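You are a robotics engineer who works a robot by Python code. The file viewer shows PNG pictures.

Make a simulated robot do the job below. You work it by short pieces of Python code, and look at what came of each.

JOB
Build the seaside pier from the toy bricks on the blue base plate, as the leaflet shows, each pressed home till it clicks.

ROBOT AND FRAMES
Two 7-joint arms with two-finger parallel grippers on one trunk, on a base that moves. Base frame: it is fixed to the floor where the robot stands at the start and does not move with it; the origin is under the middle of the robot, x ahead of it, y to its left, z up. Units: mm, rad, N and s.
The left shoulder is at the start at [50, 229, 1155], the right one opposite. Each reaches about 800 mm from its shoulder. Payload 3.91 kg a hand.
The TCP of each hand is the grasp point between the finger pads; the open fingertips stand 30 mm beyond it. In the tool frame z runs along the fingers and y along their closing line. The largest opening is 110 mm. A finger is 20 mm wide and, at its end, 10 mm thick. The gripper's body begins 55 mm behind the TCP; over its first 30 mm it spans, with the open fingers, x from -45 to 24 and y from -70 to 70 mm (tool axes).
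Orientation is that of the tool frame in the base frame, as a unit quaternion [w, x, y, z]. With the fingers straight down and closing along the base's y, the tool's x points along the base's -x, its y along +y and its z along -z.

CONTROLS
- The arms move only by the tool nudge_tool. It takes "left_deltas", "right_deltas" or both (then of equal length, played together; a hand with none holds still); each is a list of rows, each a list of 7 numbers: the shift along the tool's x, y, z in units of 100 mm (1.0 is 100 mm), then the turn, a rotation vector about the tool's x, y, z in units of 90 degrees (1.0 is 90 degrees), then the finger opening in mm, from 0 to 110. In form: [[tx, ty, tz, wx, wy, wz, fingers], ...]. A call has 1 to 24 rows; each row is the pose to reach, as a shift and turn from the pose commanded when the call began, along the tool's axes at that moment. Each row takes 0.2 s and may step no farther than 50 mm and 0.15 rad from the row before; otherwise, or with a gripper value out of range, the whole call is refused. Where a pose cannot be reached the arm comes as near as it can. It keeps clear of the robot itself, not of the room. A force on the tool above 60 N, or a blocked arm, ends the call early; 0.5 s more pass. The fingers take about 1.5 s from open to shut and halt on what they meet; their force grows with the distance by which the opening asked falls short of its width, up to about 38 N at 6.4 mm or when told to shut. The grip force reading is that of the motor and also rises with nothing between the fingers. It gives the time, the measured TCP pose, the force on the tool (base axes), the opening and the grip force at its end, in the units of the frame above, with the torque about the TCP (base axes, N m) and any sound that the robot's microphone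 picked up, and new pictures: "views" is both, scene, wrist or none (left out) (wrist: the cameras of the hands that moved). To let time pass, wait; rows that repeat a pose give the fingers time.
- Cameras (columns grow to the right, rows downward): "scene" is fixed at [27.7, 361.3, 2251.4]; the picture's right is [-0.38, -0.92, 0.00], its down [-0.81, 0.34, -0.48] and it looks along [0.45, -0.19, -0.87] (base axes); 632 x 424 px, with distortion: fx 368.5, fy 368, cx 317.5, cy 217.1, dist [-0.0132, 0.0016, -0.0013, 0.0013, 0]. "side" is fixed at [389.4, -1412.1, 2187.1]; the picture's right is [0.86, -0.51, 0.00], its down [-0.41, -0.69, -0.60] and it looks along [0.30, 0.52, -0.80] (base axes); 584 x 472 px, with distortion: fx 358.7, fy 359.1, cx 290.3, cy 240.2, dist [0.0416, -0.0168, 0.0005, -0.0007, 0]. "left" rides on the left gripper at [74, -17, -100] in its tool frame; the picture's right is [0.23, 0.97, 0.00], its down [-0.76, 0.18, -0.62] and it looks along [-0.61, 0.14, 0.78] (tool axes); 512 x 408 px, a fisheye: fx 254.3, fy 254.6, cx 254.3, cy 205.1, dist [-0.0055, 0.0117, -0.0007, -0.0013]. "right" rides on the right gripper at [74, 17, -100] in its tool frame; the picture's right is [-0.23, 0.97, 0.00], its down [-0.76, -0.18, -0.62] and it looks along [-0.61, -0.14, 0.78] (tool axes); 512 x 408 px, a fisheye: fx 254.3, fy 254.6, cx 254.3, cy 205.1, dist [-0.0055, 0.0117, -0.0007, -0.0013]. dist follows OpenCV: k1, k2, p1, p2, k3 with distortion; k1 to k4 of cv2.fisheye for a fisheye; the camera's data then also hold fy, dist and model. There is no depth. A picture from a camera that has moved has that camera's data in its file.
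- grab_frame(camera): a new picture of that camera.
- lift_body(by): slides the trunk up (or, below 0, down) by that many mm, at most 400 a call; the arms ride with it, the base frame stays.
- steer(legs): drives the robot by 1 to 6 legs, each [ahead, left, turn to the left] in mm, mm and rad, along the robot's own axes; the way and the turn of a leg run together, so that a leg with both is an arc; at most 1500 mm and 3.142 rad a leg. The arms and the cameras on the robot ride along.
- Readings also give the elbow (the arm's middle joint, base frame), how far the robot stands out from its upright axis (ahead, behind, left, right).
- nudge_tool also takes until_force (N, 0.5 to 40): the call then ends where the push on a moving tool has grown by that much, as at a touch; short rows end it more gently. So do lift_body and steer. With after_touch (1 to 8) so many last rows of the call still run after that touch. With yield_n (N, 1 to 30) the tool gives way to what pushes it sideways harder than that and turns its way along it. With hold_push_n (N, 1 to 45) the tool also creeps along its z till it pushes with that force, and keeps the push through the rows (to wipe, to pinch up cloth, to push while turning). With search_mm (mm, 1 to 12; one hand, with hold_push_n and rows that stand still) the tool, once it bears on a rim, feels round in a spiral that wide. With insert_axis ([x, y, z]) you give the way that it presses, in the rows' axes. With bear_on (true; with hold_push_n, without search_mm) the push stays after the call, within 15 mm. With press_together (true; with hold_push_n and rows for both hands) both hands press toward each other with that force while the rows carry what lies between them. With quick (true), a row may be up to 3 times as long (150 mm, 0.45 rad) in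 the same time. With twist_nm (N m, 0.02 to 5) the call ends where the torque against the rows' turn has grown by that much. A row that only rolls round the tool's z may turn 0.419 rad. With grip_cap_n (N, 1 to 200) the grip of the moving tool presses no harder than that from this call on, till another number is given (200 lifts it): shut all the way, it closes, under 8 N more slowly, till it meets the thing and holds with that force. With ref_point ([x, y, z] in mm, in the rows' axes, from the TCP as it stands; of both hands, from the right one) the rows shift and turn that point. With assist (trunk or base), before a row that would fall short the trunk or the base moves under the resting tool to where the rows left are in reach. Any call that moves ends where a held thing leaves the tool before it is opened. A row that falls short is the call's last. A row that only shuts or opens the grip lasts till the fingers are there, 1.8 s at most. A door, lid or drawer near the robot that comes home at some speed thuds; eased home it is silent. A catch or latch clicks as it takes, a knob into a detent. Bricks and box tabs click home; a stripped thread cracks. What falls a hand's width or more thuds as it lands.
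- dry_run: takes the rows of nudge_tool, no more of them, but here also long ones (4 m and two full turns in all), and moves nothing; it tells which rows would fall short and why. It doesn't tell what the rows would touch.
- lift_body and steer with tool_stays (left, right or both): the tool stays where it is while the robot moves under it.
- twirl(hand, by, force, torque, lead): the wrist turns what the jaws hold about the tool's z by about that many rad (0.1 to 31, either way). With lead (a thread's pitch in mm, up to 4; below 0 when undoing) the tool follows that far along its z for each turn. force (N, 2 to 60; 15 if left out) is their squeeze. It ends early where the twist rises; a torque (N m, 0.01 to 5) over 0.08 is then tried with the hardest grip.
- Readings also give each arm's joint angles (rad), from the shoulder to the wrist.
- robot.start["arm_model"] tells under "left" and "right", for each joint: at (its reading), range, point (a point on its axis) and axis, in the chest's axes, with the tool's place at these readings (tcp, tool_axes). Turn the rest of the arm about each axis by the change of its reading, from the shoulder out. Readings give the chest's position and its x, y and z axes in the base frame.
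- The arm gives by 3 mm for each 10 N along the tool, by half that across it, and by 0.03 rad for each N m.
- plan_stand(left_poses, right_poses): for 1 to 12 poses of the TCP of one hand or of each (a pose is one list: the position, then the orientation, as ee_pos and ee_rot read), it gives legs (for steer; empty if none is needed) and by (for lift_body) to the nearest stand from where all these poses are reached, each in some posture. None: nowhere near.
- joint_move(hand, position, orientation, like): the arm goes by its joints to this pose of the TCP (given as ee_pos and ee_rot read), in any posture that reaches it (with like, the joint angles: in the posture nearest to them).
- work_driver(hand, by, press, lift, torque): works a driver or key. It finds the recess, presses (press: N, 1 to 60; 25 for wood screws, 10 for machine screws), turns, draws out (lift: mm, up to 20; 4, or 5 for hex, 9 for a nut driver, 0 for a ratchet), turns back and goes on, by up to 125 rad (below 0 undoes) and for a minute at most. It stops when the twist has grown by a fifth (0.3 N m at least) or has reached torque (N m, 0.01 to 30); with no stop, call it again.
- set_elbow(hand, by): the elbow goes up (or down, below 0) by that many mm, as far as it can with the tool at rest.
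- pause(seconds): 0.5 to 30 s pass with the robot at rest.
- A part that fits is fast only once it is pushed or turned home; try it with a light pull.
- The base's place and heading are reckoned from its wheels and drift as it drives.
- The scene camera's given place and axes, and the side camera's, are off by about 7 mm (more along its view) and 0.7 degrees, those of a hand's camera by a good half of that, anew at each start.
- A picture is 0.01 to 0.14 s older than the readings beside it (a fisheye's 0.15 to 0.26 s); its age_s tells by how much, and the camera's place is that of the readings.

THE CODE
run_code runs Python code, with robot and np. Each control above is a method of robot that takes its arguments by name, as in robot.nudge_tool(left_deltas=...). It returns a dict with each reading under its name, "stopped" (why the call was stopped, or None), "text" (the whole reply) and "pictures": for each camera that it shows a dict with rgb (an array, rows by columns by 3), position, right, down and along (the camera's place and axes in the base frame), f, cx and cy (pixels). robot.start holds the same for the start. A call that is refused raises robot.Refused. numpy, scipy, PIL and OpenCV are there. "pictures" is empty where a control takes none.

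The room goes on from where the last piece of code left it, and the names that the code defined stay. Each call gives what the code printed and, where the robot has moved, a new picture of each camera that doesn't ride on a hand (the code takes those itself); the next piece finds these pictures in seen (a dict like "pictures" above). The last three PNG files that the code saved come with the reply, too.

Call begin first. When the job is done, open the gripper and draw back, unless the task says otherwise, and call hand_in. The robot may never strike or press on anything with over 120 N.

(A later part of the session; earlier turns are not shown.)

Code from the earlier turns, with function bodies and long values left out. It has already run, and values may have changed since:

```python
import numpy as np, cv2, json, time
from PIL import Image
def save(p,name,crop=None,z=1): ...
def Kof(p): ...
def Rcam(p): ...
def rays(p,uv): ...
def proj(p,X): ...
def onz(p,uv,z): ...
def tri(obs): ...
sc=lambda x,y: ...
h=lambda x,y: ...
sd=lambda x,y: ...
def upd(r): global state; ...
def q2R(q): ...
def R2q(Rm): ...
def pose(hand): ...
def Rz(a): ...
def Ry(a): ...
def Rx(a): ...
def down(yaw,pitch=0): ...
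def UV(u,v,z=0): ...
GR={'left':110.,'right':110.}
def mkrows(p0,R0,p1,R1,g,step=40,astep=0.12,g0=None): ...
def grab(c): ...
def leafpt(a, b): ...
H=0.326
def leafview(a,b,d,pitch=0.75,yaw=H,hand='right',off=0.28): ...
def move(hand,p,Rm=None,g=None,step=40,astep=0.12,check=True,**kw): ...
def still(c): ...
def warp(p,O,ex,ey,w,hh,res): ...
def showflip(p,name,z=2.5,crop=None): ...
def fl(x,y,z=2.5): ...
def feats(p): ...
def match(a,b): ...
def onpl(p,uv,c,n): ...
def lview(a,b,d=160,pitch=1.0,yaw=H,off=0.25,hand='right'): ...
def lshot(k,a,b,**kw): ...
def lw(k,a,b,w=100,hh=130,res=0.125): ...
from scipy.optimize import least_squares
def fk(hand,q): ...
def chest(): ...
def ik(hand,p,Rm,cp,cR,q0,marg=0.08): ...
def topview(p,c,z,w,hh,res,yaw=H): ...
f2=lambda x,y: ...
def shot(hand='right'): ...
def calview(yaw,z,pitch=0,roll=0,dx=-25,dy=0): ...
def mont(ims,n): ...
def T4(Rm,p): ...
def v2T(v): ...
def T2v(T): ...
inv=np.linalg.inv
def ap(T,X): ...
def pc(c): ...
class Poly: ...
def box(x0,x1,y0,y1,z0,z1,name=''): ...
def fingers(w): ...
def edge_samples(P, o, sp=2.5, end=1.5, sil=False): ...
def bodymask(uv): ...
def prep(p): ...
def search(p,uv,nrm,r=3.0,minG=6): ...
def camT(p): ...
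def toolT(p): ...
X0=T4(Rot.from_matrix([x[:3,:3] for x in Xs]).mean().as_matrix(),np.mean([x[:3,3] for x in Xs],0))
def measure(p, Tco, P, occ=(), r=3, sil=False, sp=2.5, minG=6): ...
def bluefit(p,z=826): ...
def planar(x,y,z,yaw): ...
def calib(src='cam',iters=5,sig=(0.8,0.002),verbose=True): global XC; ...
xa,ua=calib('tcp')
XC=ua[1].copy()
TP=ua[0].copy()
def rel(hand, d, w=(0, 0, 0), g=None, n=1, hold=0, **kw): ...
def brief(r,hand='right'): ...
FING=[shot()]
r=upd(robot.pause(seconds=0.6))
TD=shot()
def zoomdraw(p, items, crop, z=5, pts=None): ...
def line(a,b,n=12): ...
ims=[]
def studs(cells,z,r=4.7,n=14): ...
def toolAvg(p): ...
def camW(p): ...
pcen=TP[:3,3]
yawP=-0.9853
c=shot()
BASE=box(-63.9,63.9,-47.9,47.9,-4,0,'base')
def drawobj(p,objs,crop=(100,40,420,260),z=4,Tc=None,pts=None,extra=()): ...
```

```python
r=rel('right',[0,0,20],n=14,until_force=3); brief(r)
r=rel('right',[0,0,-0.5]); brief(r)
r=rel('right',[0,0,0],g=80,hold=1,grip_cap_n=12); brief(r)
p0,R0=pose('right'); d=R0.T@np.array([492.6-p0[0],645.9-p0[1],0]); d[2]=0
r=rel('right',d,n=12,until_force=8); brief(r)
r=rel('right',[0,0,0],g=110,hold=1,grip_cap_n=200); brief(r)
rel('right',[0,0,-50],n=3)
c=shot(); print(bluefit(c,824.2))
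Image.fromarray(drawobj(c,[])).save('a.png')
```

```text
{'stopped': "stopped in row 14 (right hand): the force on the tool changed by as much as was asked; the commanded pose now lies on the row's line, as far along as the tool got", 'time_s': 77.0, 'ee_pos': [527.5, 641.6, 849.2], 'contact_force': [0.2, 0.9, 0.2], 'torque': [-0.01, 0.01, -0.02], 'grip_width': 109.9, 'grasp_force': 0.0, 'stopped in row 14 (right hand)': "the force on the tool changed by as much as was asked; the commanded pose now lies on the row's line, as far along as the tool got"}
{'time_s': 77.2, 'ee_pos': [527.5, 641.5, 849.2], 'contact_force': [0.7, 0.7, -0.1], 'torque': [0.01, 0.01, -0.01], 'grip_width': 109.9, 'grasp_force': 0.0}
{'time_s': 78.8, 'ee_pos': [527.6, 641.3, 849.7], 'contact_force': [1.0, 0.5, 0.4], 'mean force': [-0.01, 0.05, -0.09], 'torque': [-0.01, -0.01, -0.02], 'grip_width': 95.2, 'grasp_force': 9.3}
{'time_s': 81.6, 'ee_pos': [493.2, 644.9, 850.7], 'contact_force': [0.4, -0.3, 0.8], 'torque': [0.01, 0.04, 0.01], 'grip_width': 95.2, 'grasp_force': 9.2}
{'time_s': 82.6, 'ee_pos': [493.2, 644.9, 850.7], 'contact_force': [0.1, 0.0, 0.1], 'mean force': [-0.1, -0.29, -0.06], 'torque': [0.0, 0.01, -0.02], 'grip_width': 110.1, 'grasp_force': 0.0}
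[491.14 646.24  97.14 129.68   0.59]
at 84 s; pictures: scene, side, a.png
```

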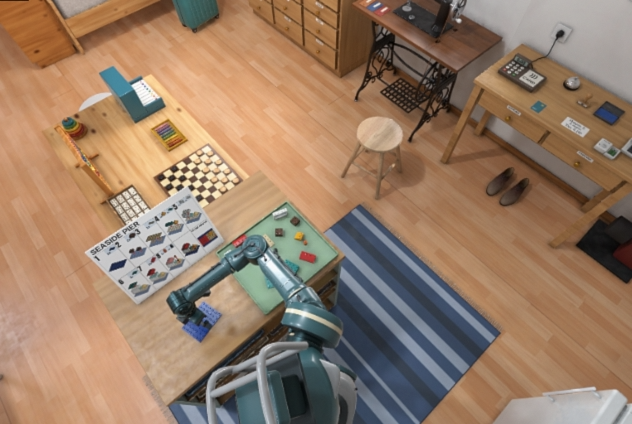

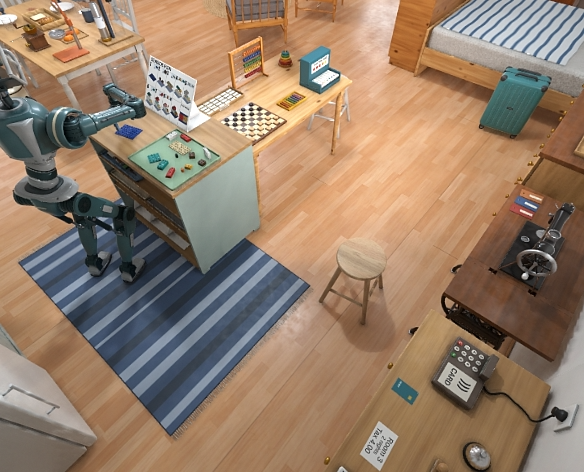

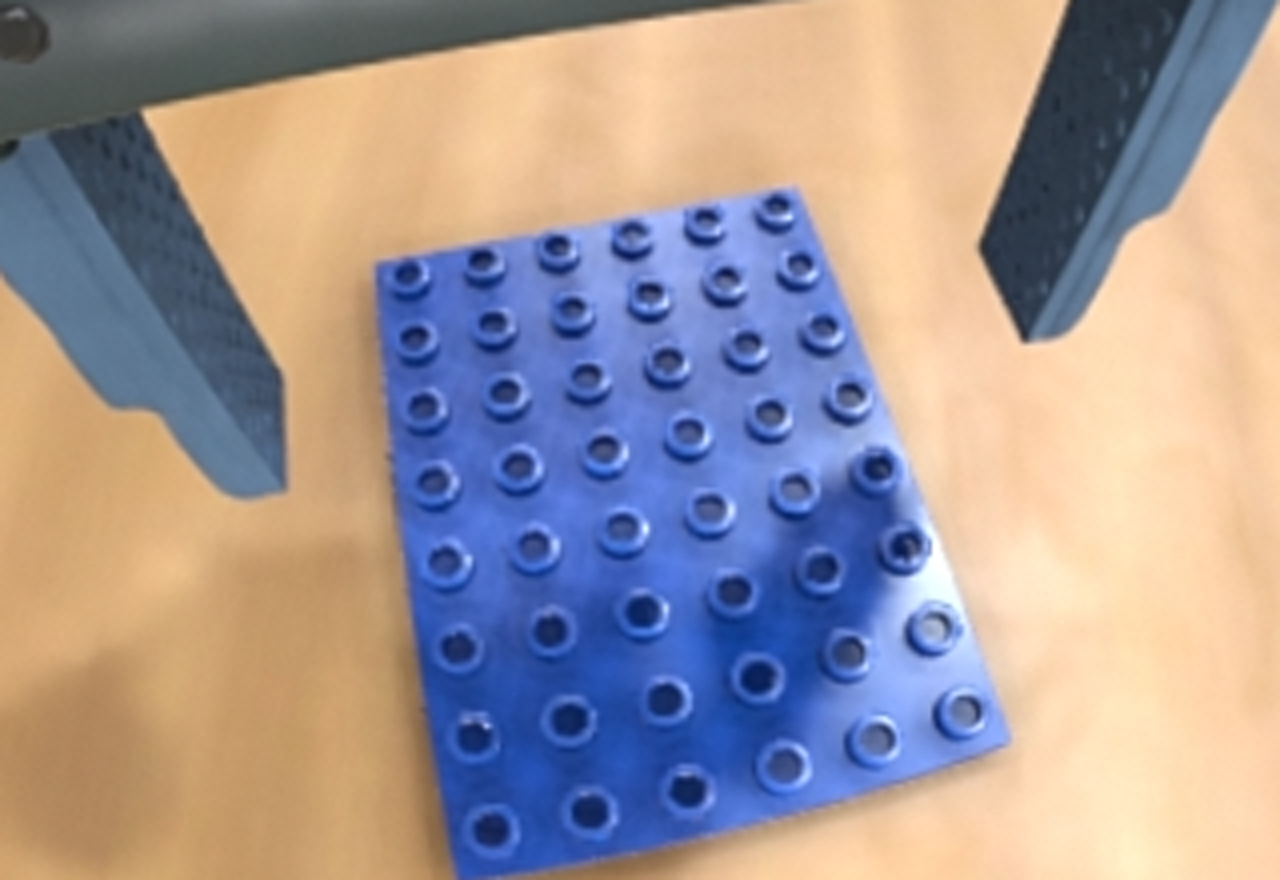

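```python
move('right',[492,646,980],down(yawP+np.pi))
SV=[]
for u,v,z in [(680,150,980),(830,160,970),(820,0,970),(670,0,970)]:
    move('right',UV(u,v,z),down(H)); SV.append(shot())
def fixcam(p,Tc=None):
    Tc=camW(p) if Tc is None else Tc
    q=dict(p); q['position']=Tc[:3,3]; q['right'],q['down'],q['along']=Tc[:3,0],Tc[:3,1],Tc[:3,2]; return q
showflip(SV[1],'a.png',crop=(0,130,512,408)); showflip(SV[2],'b.png',crop=(0,130,512,408)); showflip(SV[3],'c.png',crop=(0,130,512,408))
```

```text
at 94 s; pictures: scene, side, a.png, b.png, c.png
```

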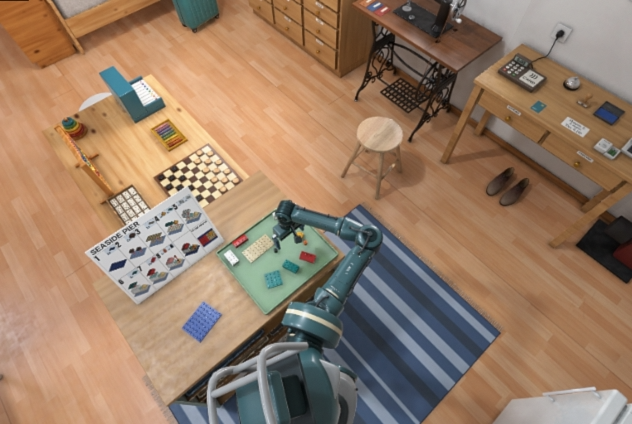

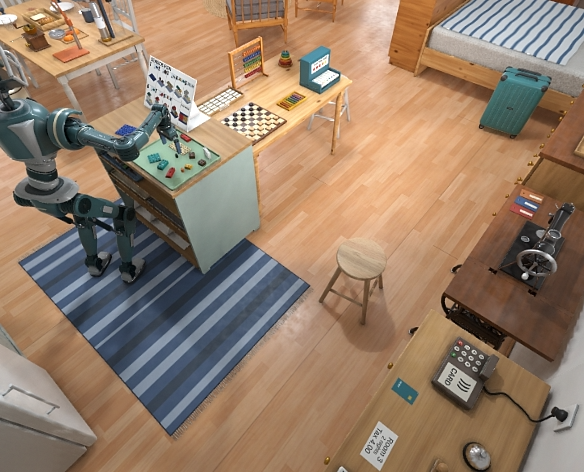

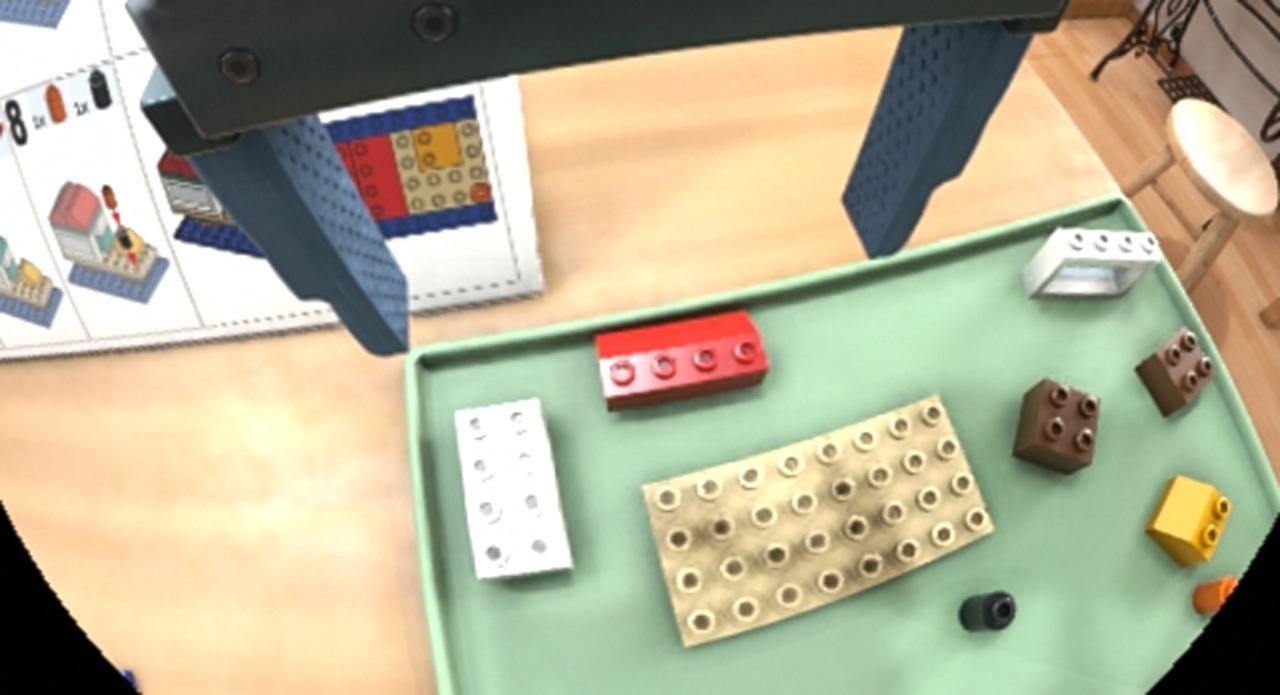

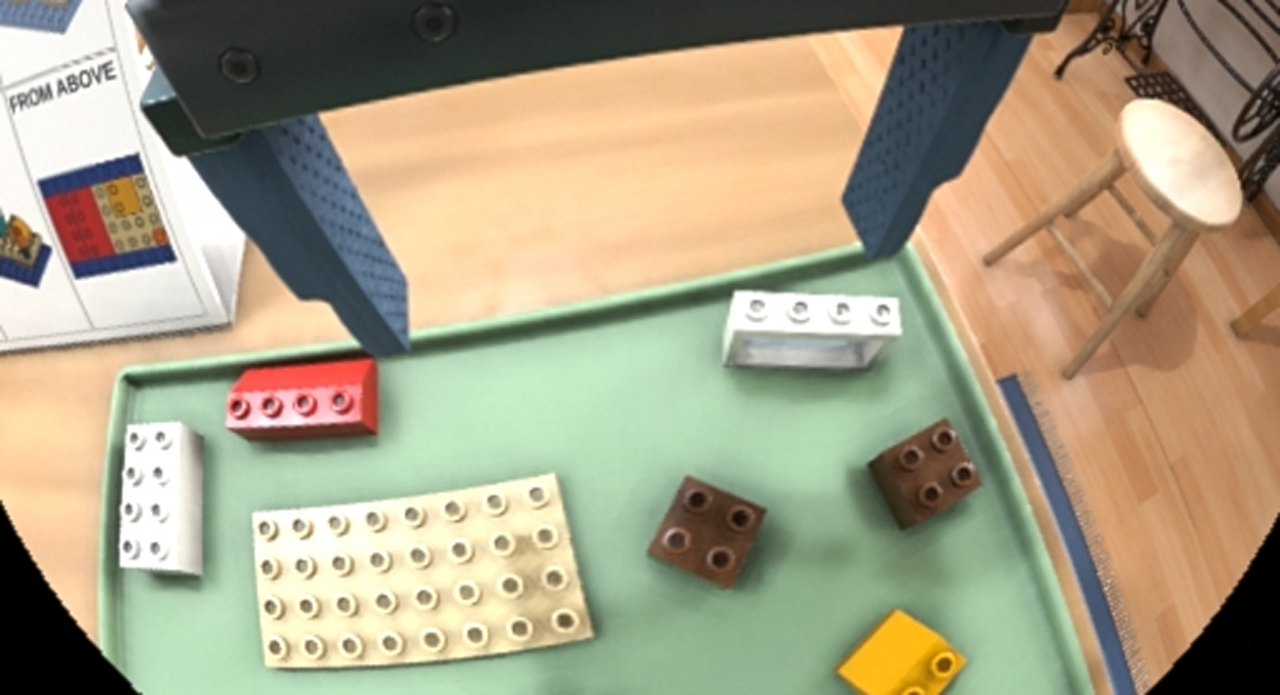

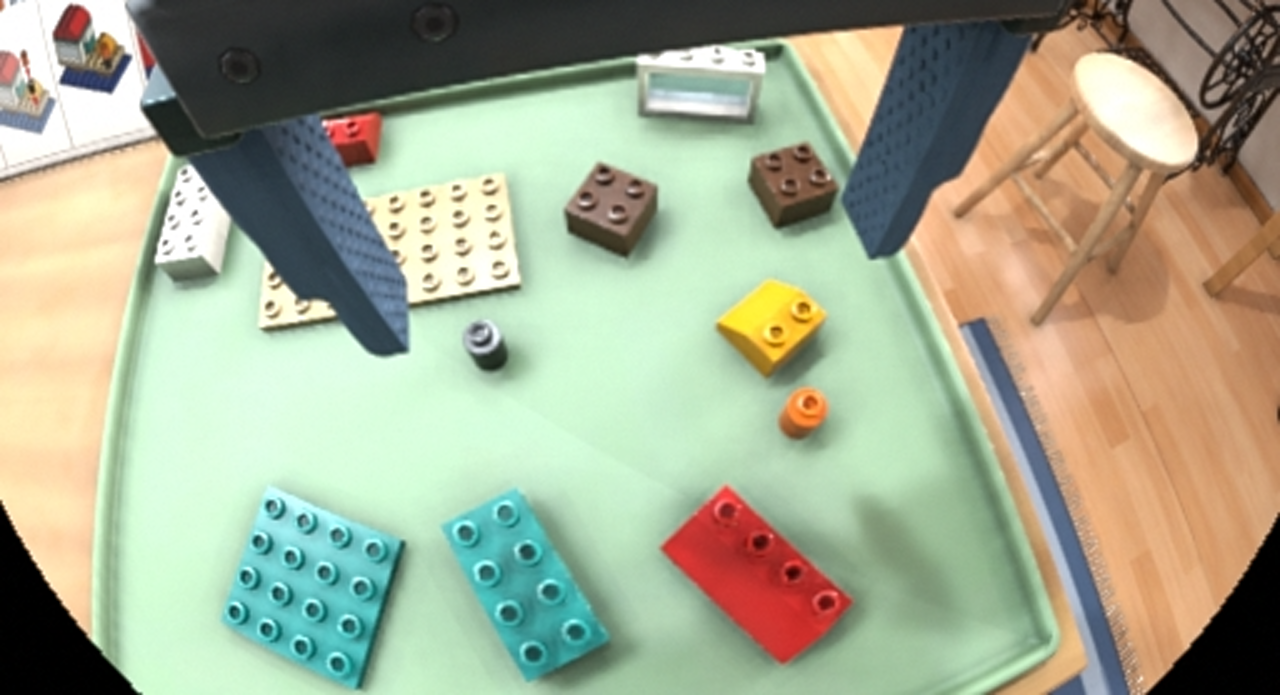

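```python
A1,A2,A3=[fixcam(c) for c in SV[1:]]
def t3(*obs):
    X,e=tri([(c,f2(*uv)) for c,uv in obs]); return X.round(1),e
print('brown1 studs',t3((A1,(1060,393)),(A2,(696,498)),(A3,(604,172))),t3((A1,(1086,438)),(A2,(719,559)),(A3,(617,212))))
print('brown1 bottom corner',t3((A1,(1066,475)),(A3,(627,257))))
print('tan studs',t3((A1,(931,412)),(A2,(537,494)),(A3,(489,183))),t3((A1,(978,518)),(A2,(566,621)),(A3,(501,267))),t3((A1,(702,622)),(A2,(276,648)),(A3,(270,306))))
print('tan top corner',t3((A1,(938,395)),(A2,(555,473)),(A3,(505,172))))
print('window stud',t3((A1,(1076,238)),(A2,(757,306))),t3((A1,(1150,240)),(A2,(884,311)),(A3,(750,56))))
print('window bottom',t3((A1,(1033,297)),(A2,(724,366)),(A3,(640,116))))
print('red stud',t3((A1,(745,349)),(A2,(341,400))),t3((A1,(622,371)),(A2,(238,406))))
print('black',t3((A1,(1000,609)),(A3,(482,331))))
```

```text
brown1 studs (array([742.4, 242.1, 845.5]), [0.2, 0.4, 0.3]) (array([721.1, 233.1, 846.1]), [0.6, 0.3, 0.4])
brown1 bottom corner (array([712.3, 228.3, 822.4]), [0.6, 0.6])
tan studs (array([740.4, 298.9, 832.1]), [0.3, 0.5, 0.4]) (array([694.8, 281.9, 832.8]), [0.2, 0.5, 0.4]) (array([657.1, 387.8, 833.5]), [0.2, 0.3, 0.2])
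tan top corner (array([749.5, 293.6, 829.7]), [0.6, 0.2, 0.8])
window stud (array([810. , 225.4, 863.1]), [0.3, 0.3]) (array([810.3, 176.9, 864.2]), [0.7, 0.7, 0.1])
window bottom (array([800.6, 231.9, 825. ]), [0.6, 1.0, 0.7])
red stud (array([760. , 379.4, 844. ]), [0.2, 0.2]) (array([746.4, 425.1, 845.5]), [0.0, 0.0])
black (array([658. , 279.6, 843.4]), [0.8, 0.8])
at 94 s; pictures: none, as the robot has not moved
```

```python
TRAY=822.8; G=0.15; SH=3.6
def brick(nx,ny,hh,name): 
    P=box(-8*nx+G,8*nx-G,-8*ny+G,8*ny-G,0,hh,name); P.h=hh; P.cells=[(16*i-8*nx+8,16*j-8*ny+8) for i in range(nx) for j in range(ny)]; return P
def slope(ny,name,lip=3.6):
    Vs=[]
    for y in(-8*ny+G,8*ny-G):
        Vs+=[[-16+G,y,0],[16-G,y,0],[16-G,y,lip],[0,y,19.2],[-16+G,y,19.2]]
    P=Poly(Vs,name);P.h=19.2;P.cells=[(-8,16*j-8*ny+8) for j in range(ny)];return P
def rnd(name):
    a=np.linspace(0,2*np.pi,24,endpoint=False)
    P=Poly([[7.85*np.cos(t),7.85*np.sin(t),z] for t in a for z in(0,19.2)],name);P.h=19.2;P.cells=[(0,0)];P.round=True;return P
M={'brown1':brick(2,2,19.2,'brown1'),'brown2':brick(2,2,19.2,'brown2'),'tan':brick(8,4,6.4,'tan'),'teal':brick(4,2,19.2,'teal'),'yellow':slope(2,'yellow'),'window':brick(4,1,38.4,'window'),'white':brick(4,2,19.2,'white'),'tealp':brick(4,4,6.4,'tealp'),'red1':slope(4,'red1'),'red2':slope(4,'red2'),'black':rnd('black'),'orange':rnd('orange')}
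BASE.h=0;BASE.cells=[(16*i-56,16*j-40) for i in range(8) for j in range(6)];M['base']=BASE
def init(name,c,uv1,m1,uv2,m2):
    a,b=onz(c,[f2(*uv1),f2(*uv2)],TRAY+M[name].h+SH)[:,:2]; m1=np.array(m1,float);m2=np.array(m2,float)
    yaw=np.arctan2(*(b-a)[::-1])-np.arctan2(*(m2-m1)[::-1]); cen=(a+b)/2-Rz(yaw)[:2,:2]@((m1+m2)/2)
    return planar(cen[0],cen[1],TRAY,yaw)
W={}
W['brown1']=init('brown1',A2,(677,539),(-8,-8),(741,516),(8,8))
W['brown2']=init('brown2',A2,(931,493),(-8,-8),(943,438),(8,8))
W['tan']=init('tan',A1,(702,622),(-56,-24),(931,412),(56,24))
W['white']=init('white',A1,(539,546),(-24,-8),(476,425),(24,8))
W['red1']=init('red1',A1,(745,349),(-8,-24),(622,371),(-8,24))
W['window']=init('window',A2,(757,306),(-24,0),(884,311),(24,0))
W['yellow']=init('yellow',A3,(802,308),(-8,-8),(776,332),(-8,8))
W['teal']=init('teal',A3,(465,531),(-24,-8),(576,631),(24,8))
W['tealp']=init('tealp',A3,(236,611),(-24,-24),(376,549),(24,24))
W['red2']=init('red2',A3,(727,511),(-8,-24),(827,601),(-8,24))
for k,uv in(('black',(482,331)),('orange',(810,402))):
    X=onz(A3,[f2(*uv)],TRAY+19.2+SH)[0]; W[k]=planar(X[0],X[1],TRAY,0)
W['base']=planar(492.0,645.8,824.2,yawP)
def yawof(T): return float(np.arctan2(T[1,0],T[0,0]))
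_es=edge_samples
def edge_samples(P,o,sp=2.5,end=1.5,sil=False):
    if not getattr(P,'round',False): return _es(P,o,sp,end,sil)
    r=7.85; d=np.hypot(o[0],o[1]); a0=np.arctan2(o[1],o[0]); X=[];D=[];ID=[]
    da=np.arccos(min(1,r/d))
    for a in np.linspace(0,2*np.pi,24,endpoint=False):
        X.append([r*np.cos(a),r*np.sin(a),19.2]);D.append([-np.sin(a),np.cos(a),0]);ID.append(0)
    if d>r:
        for a in np.linspace(a0-da,a0+da,12):
            X.append([r*np.cos(a),r*np.sin(a),0]);D.append([-np.sin(a),np.cos(a),0]);ID.append(1)
        for a in(a0-da,a0+da):
            for z in np.linspace(2,17,7): X.append([r*np.cos(a),r*np.sin(a),z]);D.append([0,0,1.]);ID.append(2)
    return np.array(X),np.array(D),np.array(ID)
def studboxes(P):
    if not hasattr(P,'sb'):
        a=np.linspace(0,2*np.pi,8,endpoint=False)
        P.sb=[Poly([[x+5*np.cos(t),y+5*np.sin(t),z] for t in a for z in(P.h+0.3,P.h+SH)]) for x,y in P.cells]
    return P.sb
def occl(objs,Tc,me):
    out=[]
    for k,T in objs.items():
        Tq=inv(Tc)@T
        if k!=me: out.append((M[k],Tq,0.0))
        out+=[(b,Tq,0.3) for b in studboxes(M[k])] if (k==me or np.linalg.norm(T[:3,3]-objs[me][:3,3])<90) else []
    return out
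def fitpiece(name,views,T,dof=(0,1,5),others=None,rs=(4,2.5,1.5),Tcs=None,verbose=True):
    P=M[name]; Tcs=Tcs or [camW(c) for c in views]; dof=list(dof)
    if getattr(P,'round',False): dof=[d for d in dof if d!=5]
    for r in rs:
        objs=dict(others or {}); objs[name]=T
        Ms=[measure(c,inv(Tc)@T,P,occl(objs,Tc,name),r=r,sp=2) for c,Tc in zip(views,Tcs)]
        def TT(x):
            v=np.zeros(6);v[dof]=x; return T@v2T(v)
        def f(x): return np.concatenate([((pc(ap(inv(Tc)@TT(x),X))-uv)*nr).sum(1) for (X,uv,nr,_),Tc in zip(Ms,Tcs) if len(X)])
        s_=least_squares(f,np.zeros(len(dof)),loss='cauchy',f_scale=0.5,x_scale='jac'); T=TT(s_.x)
    if verbose: print(name,T[:3,3],round(yawof(T),3),'n',len(s_.fun),'med',np.median(abs(s_.fun)).round(2))
    return T
for k in W:
    if k=='base': continue
    vs=[c for c in SV if bodymask(pc(ap(inv(camW(c)),W[k][None,:3,3])))[0]]
    W[k]=fitpiece(k,vs,W[k],dof=(0,1,2,5))
for i,n in((2,'a.png'),(3,'b.png')):
    Image.fromarray(drawobj(SV[i],[(M[k],W[k],(255,0,255)) for k in W],crop=(60,0,480,260),z=3)).save(n)
```

```text
brown1 [731.5  237.22 822.62] -1.939 n 315 med 0.31
brown2 [754.61 152.86 822.61] -1.119 n 367 med 0.28
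tan [698.48 343.4  822.62] -1.228 n 877 med 0.22
white [697.45 460.4  823.27] 0.319 n 489 med 0.31
red1 [760.39 404.39 822.76] 0.278 n 538 med 0.27
window [809.31 201.51 822.54] -1.557 n 406 med 0.24
yellow [679.98 164.54 823.94] 0.773 n 420 med 0.4
teal [564.85 246.99 822.72] -2.477 n 281 med 0.32
tealp [543.8  331.81 823.5 ] -1.672 n 276 med 0.25
red2 [576.2  167.21 821.99] 2.414 n 328 med 0.46
black [656.64 279.59 823.32] 0.0 n 149 med 0.52
orange [640.35 151.19 822.97] 0.0 n 94 med 0.43
at 94 s; pictures: a.png, b.png
```

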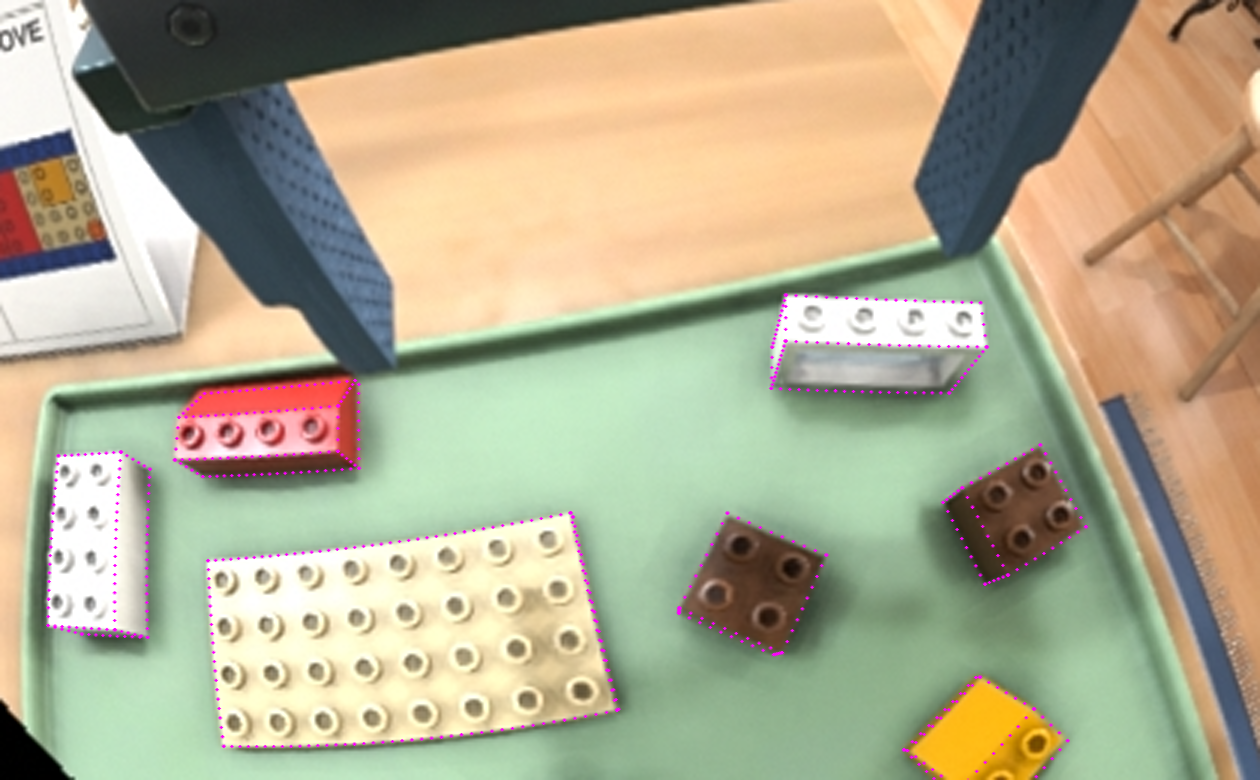

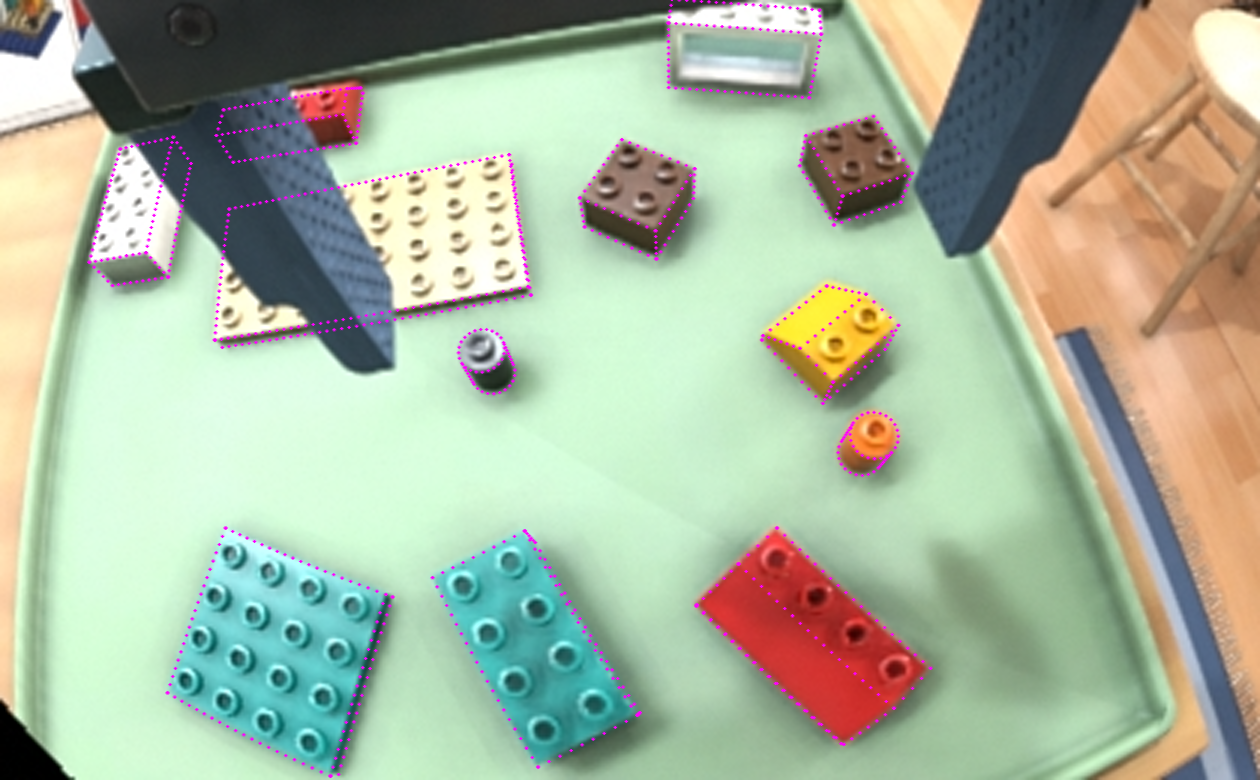

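```python
def goto_rel(c,D,n=None,step=20,**kw):
    d=T2v(inv(toolAvg(c))@D)
    n=n or int(max(1,np.ceil(np.linalg.norm(d[:3])/step),np.ceil(np.linalg.norm(d[3:])/0.1)))
    return rel('right',d[:3],d[3:],n=n,**kw)
def wrap(a): return (a+np.pi)%(2*np.pi)-np.pi
SAFE=985
def travel(p,yaw,g=None,z=None):
    z=z or SAFE
    p0,R0=pose('right'); y0=np.arctan2(-R0[1,0],-R0[0,0])
    if p0[2]<z-5: move('right',[p0[0],p0[1],z],down(y0),step=30)
    y0=0.6+wrap(y0-0.6)
    if abs(yaw-y0)>2.4:
        move('right',[(p0[0]+p[0])/2,(p0[1]+p[1])/2,z],down((yaw+y0)/2),g=g)
    move('right',[p[0],p[1],z],down(yaw),g=g)
    if abs(p[2]-z)>1: move('right',p,down(yaw),step=25)
def graspT(name,k,tip,off=(0,0)):
    # tool pose in piece frame: tool yaw = piece yaw + k*90deg, fingertips 'tip' above the bottom
    return T4(down(k*np.pi/2),[off[0],off[1],tip+30])
def near(name,objs): return {k:T for k,T in objs.items() if np.linalg.norm(T[:3,3]-objs[name][:3,3])<130}
def cropat(c,X,w=130,hh=95):
    u=pc(ap(inv(camW(c)),np.array(X)[None]))[0]; x0=int(np.clip(u[0]-w,0,512-2*w)); y0=int(np.clip(u[1]-hh,0,408-2*hh)); return (x0,y0,x0+2*w,y0+2*hh)
def hover(name,k,tip,g,off=(0,0),show='a.png'):
    global CUR
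    Gt=graspT(name,k,tip,off); D=W[name]@Gt; yaw=0.6+wrap(yawof(W[name])+k*np.pi/2-0.6)
    up=M[name].h+SH+12-tip
    travel(D[:3,3]+[0,0,up+10],yaw,g=g)
    for it in range(2):
        c=shot(); T=W[name].copy(); T[2,3]=TRAY
        W[name]=fitpiece(name,[c],T,others=near(name,W),rs=(5,3,1.5))
        D=W[name]@Gt; D[2,3]+=up
        print(' err',T2v(inv(toolAvg(c))@D)*[1,1,1,1e3,1e3,1e3]); goto_rel(c,D)
    c=shot(); W[name]=fitpiece(name,[c],W[name],others=near(name,W),rs=(3,1.5))
    CUR=dict(name=name,Gt=Gt,c=c)
    print(' to grasp',T2v(inv(toolAvg(c))@W[name]@Gt)*[1,1,1,1e3,1e3,1e3],c['q'])
    Image.fromarray(drawobj(c,[(M[name],W[name],(255,0,255))],crop=cropat(c,W[name][:3,3]),z=4)).save(show)
hover('brown1',1,6.5,48)
```

```text
brown1 [731.41 237.03 822.8 ] -1.943 n 117 med 0.27
 err [-0.43  0.29  7.87  0.63  1.88  6.31]
brown1 [731.19 237.21 822.8 ] -1.944 n 117 med 0.2
 err [-0.68  0.05  1.09  1.21 -7.88  5.34]
brown1 [732.49 236.6  822.8 ] -1.942 n 117 med 0.21
 to grasp [ 0.07  0.25 28.56  2.41  1.97 -3.6 ] [1.258, 1.562, -1.52, 1.436, 1.602, -1.307, 1.056]
at 100 s; pictures: scene, side, a.png
```

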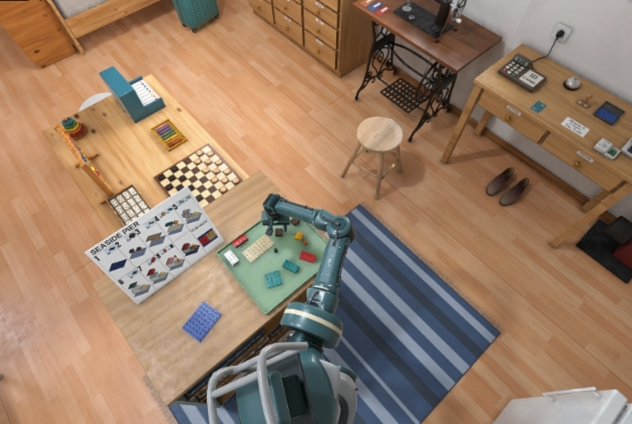

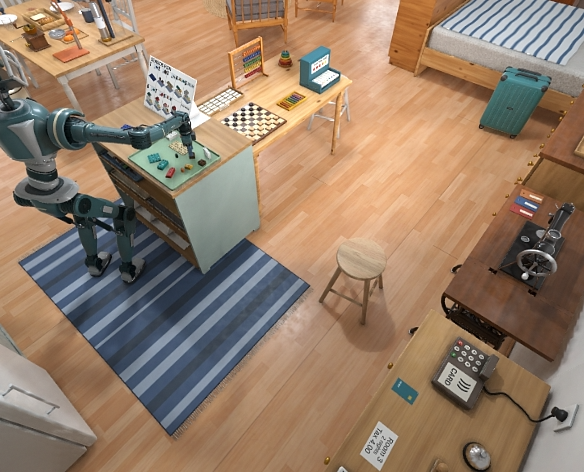

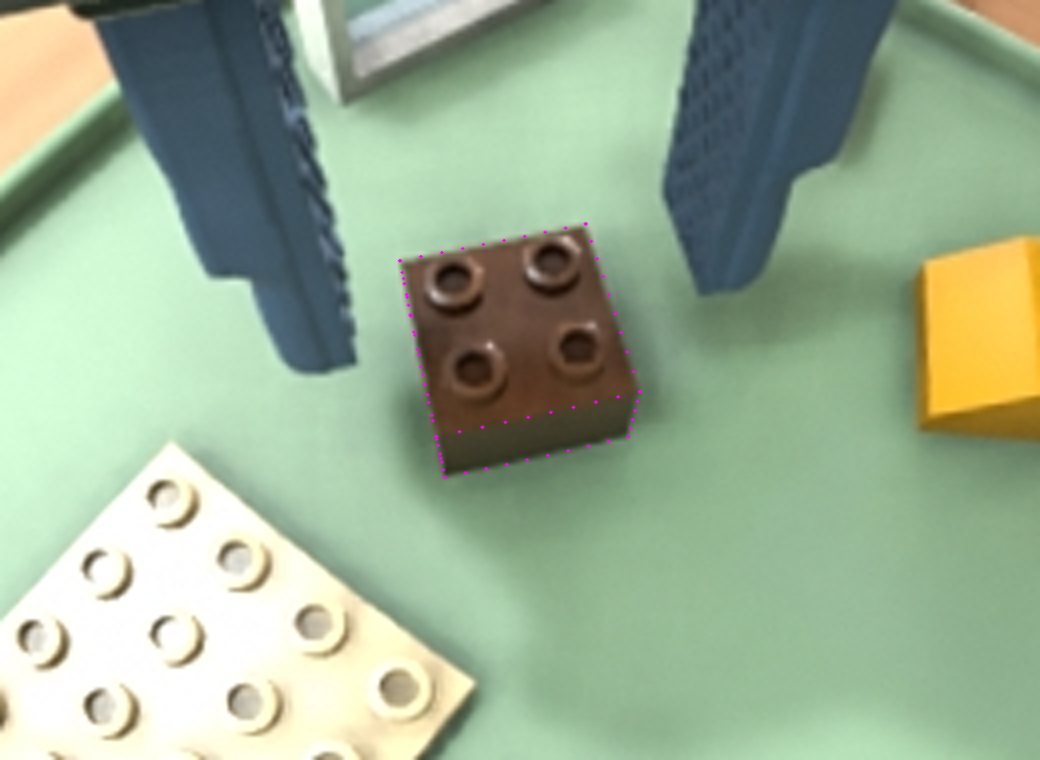

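```python
def fitprior(name,c,Tco,sig,rs=(3,2,1.5),occ=(),w=0.5):
    # fit object pose in the camera frame, with priors (object axes)
    P=M[name]; T0_=Tco.copy(); x=np.zeros(6); sig=np.array(sig,float)
    for r in rs:
        T=T0_@v2T(x)
        X,uv,nr,ID=measure(c,T,P,[(b,T,0.3) for b in studboxes(P)]+list(occ),r=r,sp=1.5)
        def f(x):
            e=((pc(ap(T0_@v2T(x),X))-uv)*nr).sum(1)/w
            return np.r_[0.5*np.sign(e)*np.sqrt(np.log1p(e**2)),x/sig]
        s_=least_squares(f,x,x_scale=sig); x=s_.x
    e=((pc(ap(T0_@v2T(x),X))-uv)*nr).sum(1)
    return T0_@v2T(x),x,len(X),np.median(abs(e))
def inhand(c,show='b.png',sig=(1,1,0.7,0.006,0.006,0.006)):
    name=CUR['name']
    Tco,x,n,med=fitprior(name,c,inv(XC)@CUR['Tto'],sig)
    CUR['Tto']=XC@Tco
    print(' in hand: change',x*[1,1,1,1e3,1e3,1e3],'n',n,'med %.2f'%med,'| vs nominal',T2v(CUR['Gt']@CUR['Tto'])*[1,1,1,1e3,1e3,1e3])
    if show:
        Tw=toolAvg(c)@CUR['Tto']; Image.fromarray(drawobj(c,[(M[name],Tw,(255,0,255))],crop=cropat(c,Tw[:3,3]),z=4)).save(show)
def grasp(cap=200,lift=45):
    name=CUR['name']; D=W[name]@CUR['Gt']
    r=goto_rel(CUR['c'],D,step=4,until_force=5); brief(r)
    if r['stopped']: return
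    c=shot(); W[name]=fitpiece(name,[c],W[name],rs=(3,1.5)); d=T2v(inv(toolAvg(c))@W[name]@CUR['Gt']); print(' at grasp',d*[1,1,1,1e3,1e3,1e3])
    if abs(d[1])>0.6 or abs(d[0])>0.8 or abs(d[2])>1.2: rel('right',d[:3]); c=shot(); W[name]=fitpiece(name,[c],W[name],rs=(3,1.5))
    Tto=inv(toolAvg(c))@W[name]
    wd=2*abs(ap(inv(CUR['Gt']),M[name].V)[:,1]).max()
    rel('right',[0,0,0],g=wd+3.5); r=rel('right',[0,0,0],g=0,hold=1,grip_cap_n=cap); brief(r)
    N=inv(CUR['Gt']); N[0,3]=Tto[0,3]; N[2,3]=Tto[2,3]; CUR['Tto']=N
    rel('right',[0,0,-6],n=2); r=rel('right',[0,0,-lift+6],n=3); brief(r)
    c=shot(); inhand(c)
grasp()
```

```text
{'time_s': 102.3, 'ee_pos': [732.3, 236.8, 859.1], 'contact_force': [0.2, 0.6, 0.7], 'torque': [-0.02, 0.02, 0.01], 'grip_width': 48.6, 'grasp_force': 0.1}
brown1 [732.1  236.38 822.8 ] -1.943 n 110 med 0.3
 at grasp [-0.13 -0.7  -0.03  0.58  1.99  4.68]
brown1 [732.32 236.39 822.8 ] -1.94 n 87 med 0.17
{'time_s': 105.1, 'ee_pos': [733.1, 236.7, 858.7], 'contact_force': [-0.8, 0.2, 0.3], 'mean force': [0.12, -0.07, 0.22], 'torque': [-0.01, -0.02, 0.01], 'grip_width': 30.6, 'grasp_force': 37.9}
{'time_s': 107.0, 'ee_pos': [732.2, 237.0, 904.1], 'contact_force': [0.1, 0.0, -0.7], 'torque': [-0.02, 0.0, -0.01], 'grip_width': 30.6, 'grasp_force': 37.8}
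 in hand: change [ 0.37  0.23  0.25 -0.81  0.74 -1.17] n 89 med 0.12 | vs nominal [ 0.37 -0.26 -0.95 -0.81  0.74 -1.17]
at 107 s; pictures: scene, side, b.png
```

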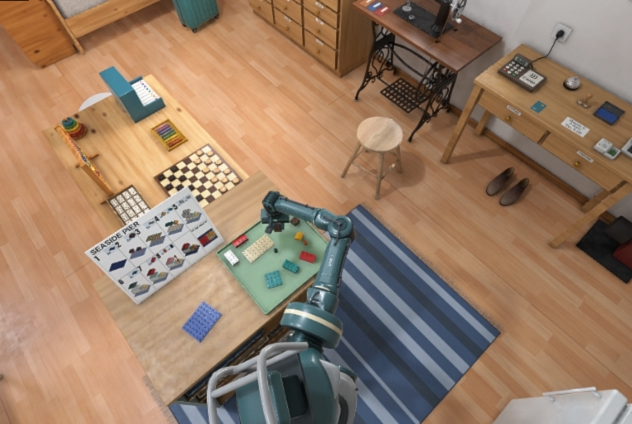

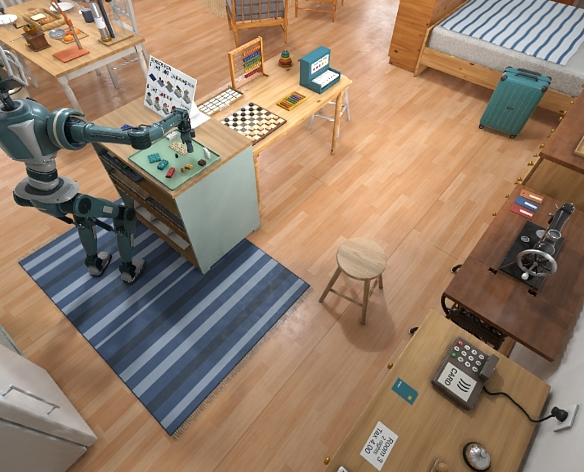

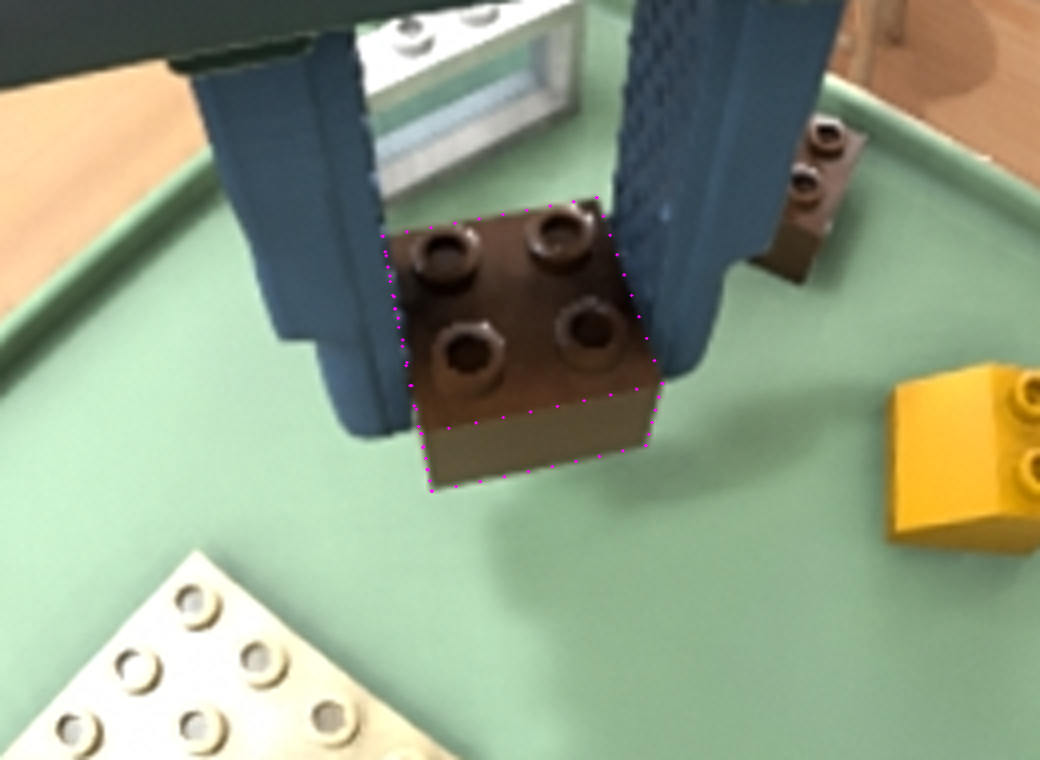

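```python
TGT={'base':planar(0,0,0,0),'brown1':planar(-32,0,0,0),'brown2':planar(32,0,0,0),'tan':planar(0,0,19.2,0),'teal':planar(-32,16,25.6,0),'yellow':planar(32,16,25.6,0),'window':planar(-32,-24,25.6,0),'white':planar(-32,16,44.8,0),'tealp':planar(-32,0,64,0),'red1':planar(-48,0,70.4,np.pi),'red2':planar(-16,0,70.4,0),'black':planar(56,-24,25.6,0),'orange':planar(56,-24,44.8,0)}
BUILT=['base']; PZ=824.2
def fitstruct(c,held=True,rs=(4,2.5,1.5),use=None,sig=(5,5,0.6,0.003,0.003,0.05),verbose=True):
    Tc=camW(c); T=W['base'].copy(); T0_=planar(T[0,3],T[1,3],PZ,yawof(T)); x=np.zeros(6); sig=np.array(sig,float)
    for r in rs:
        Tcp=inv(Tc)@T0_@v2T(x); XS=[];US=[];NS=[];KS=[]
        occ_all={k:[(b,Tcp@TGT[k],0.3) for b in studboxes(M[k])] for k in BUILT}
        for k in (use or BUILT):
            occ=[(M[j],Tcp@TGT[j],0.0) for j in BUILT if j!=k]+[o for j in BUILT for o in occ_all[j]]
            if held: occ+=[(M[CUR['name']],inv(XC)@CUR['Tto'],1.2)]+[(b,inv(XC)@CUR['Tto'],1.0) for b in studboxes(M[CUR['name']])]
            X,uv,nr,ID=measure(c,Tcp@TGT[k],M[k],occ,r=r,sp=2)
            if len(X): XS.append(ap(TGT[k],X));US.append(uv);NS.append(nr);KS+=[k]*len(X)
        X=np.vstack(XS);uv=np.vstack(US);nr=np.vstack(NS)
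        def err(x): return ((pc(ap(inv(Tc)@T0_@v2T(x),X))-uv)*nr).sum(1)
        def f(x):
            e=err(x)/0.5
            return np.r_[0.5*np.sign(e)*np.sqrt(np.log1p(e**2)),x/sig]
        x=least_squares(f,x,x_scale=sig).x
    Tp=T0_@v2T(x); c['Tp']=Tp; c['pts']=uv; e=err(x); KS=np.array(KS)
    W['base']=planar(Tp[0,3],Tp[1,3],PZ,yawof(Tp))
    if verbose: print(' plate',Tp[:3,3],round(yawof(Tp),4),'tilt',x[3:5]*1e3,'n',len(X),'med %.2f'%np.median(abs(e)),{k:(int((KS==k).sum()),round(float(np.median(abs(e[KS==k]))),2)) for k in BUILT if (KS==k).any()} if verbose==2 else '')
    return Tp
def visdraw(c,held=True,crop=None,z=4,pts=False):
    Tc=camW(c); Tcp=inv(Tc)@c['Tp']; objs={k:Tcp@TGT[k] for k in BUILT}
    if held: objs[CUR['name']]=inv(XC)@CUR['Tto']
    it=[]
    for k,T in objs.items():
        X,_,_=edge_samples(M[k],inv(T)[:3,3],sp=3,end=0); Xc=ap(T,X); vis=np.ones(len(X),bool)
        for Q,Tq in [(M[j],objs[j]) for j in objs if j!=k]+[(f,inv(XC)) for f in fingers(c['grip'])]:
            iq=inv(Tq); vis&=~Q.hits(iq[:3,3],ap(iq,Xc))
        it.append((Xc[vis],(0,255,0) if held and k==CUR['name'] else (255,0,255)))
    return zoomdraw(c,it,crop or cropat(c,c['Tp'][:3,3]+[0,0,20],150,110),z)
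def offset(c): # held piece relative to its target, in the target's axes
    return T2v(inv(c['Tp']@TGT[CUR['name']])@toolAvg(c)@CUR['Tto'])
U6=np.array([1,1,1,1e3,1e3,1e3])
def align(hgt,iters=3,tol=0.35,show='a.png',bias=(0,0)):
    name=CUR['name']
    for it in range(iters+1):
        c=shot(); inhand(c,None,sig=(.5,.5,.5,.004,.004,.004)); fitstruct(c); o=offset(c); print(' offset',o*U6)
        if it==iters or (np.hypot(o[0]-bias[0],o[1]-bias[1])<tol and abs(o[2]-hgt)<1.2 and abs(o[5])<0.006 and np.hypot(o[3],o[4])<0.008): break
        D=c['Tp']@TGT[name]@planar(bias[0],bias[1],hgt,0)@inv(CUR['Tto']); goto_rel(c,D,step=10)
    CUR['c']=c
    if show: Image.fromarray(visdraw(c)).save(show)
def carry(hgt=25):
    name=CUR['name']; D=W['base']@TGT[name]@planar(0,0,hgt,0)@inv(CUR['Tto'])
    yaw=0.6+wrap(np.arctan2(-D[1,0],-D[0,0])-0.6); print('yaw',yaw)
    travel(D[:3,3],yaw)
carry(30)
c=shot(); print(bluefit(c,PZ)); fitstruct(c,rs=(6,4,2.5,1.5)); print(offset(c)*U6); Image.fromarray(visdraw(c)).save('a.png')
```

```text
yaw 0.5866623100477523
[492.17 646.37  97.49 129.38   0.59]
 plate [493.15 646.42 824.09] -0.9842 tilt [0.1  0.13] n 201 med 0.20 
[-0.47 -1.29 30.54  1.25  7.34  2.56]
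at 113 s; pictures: scene, side, a.png
```

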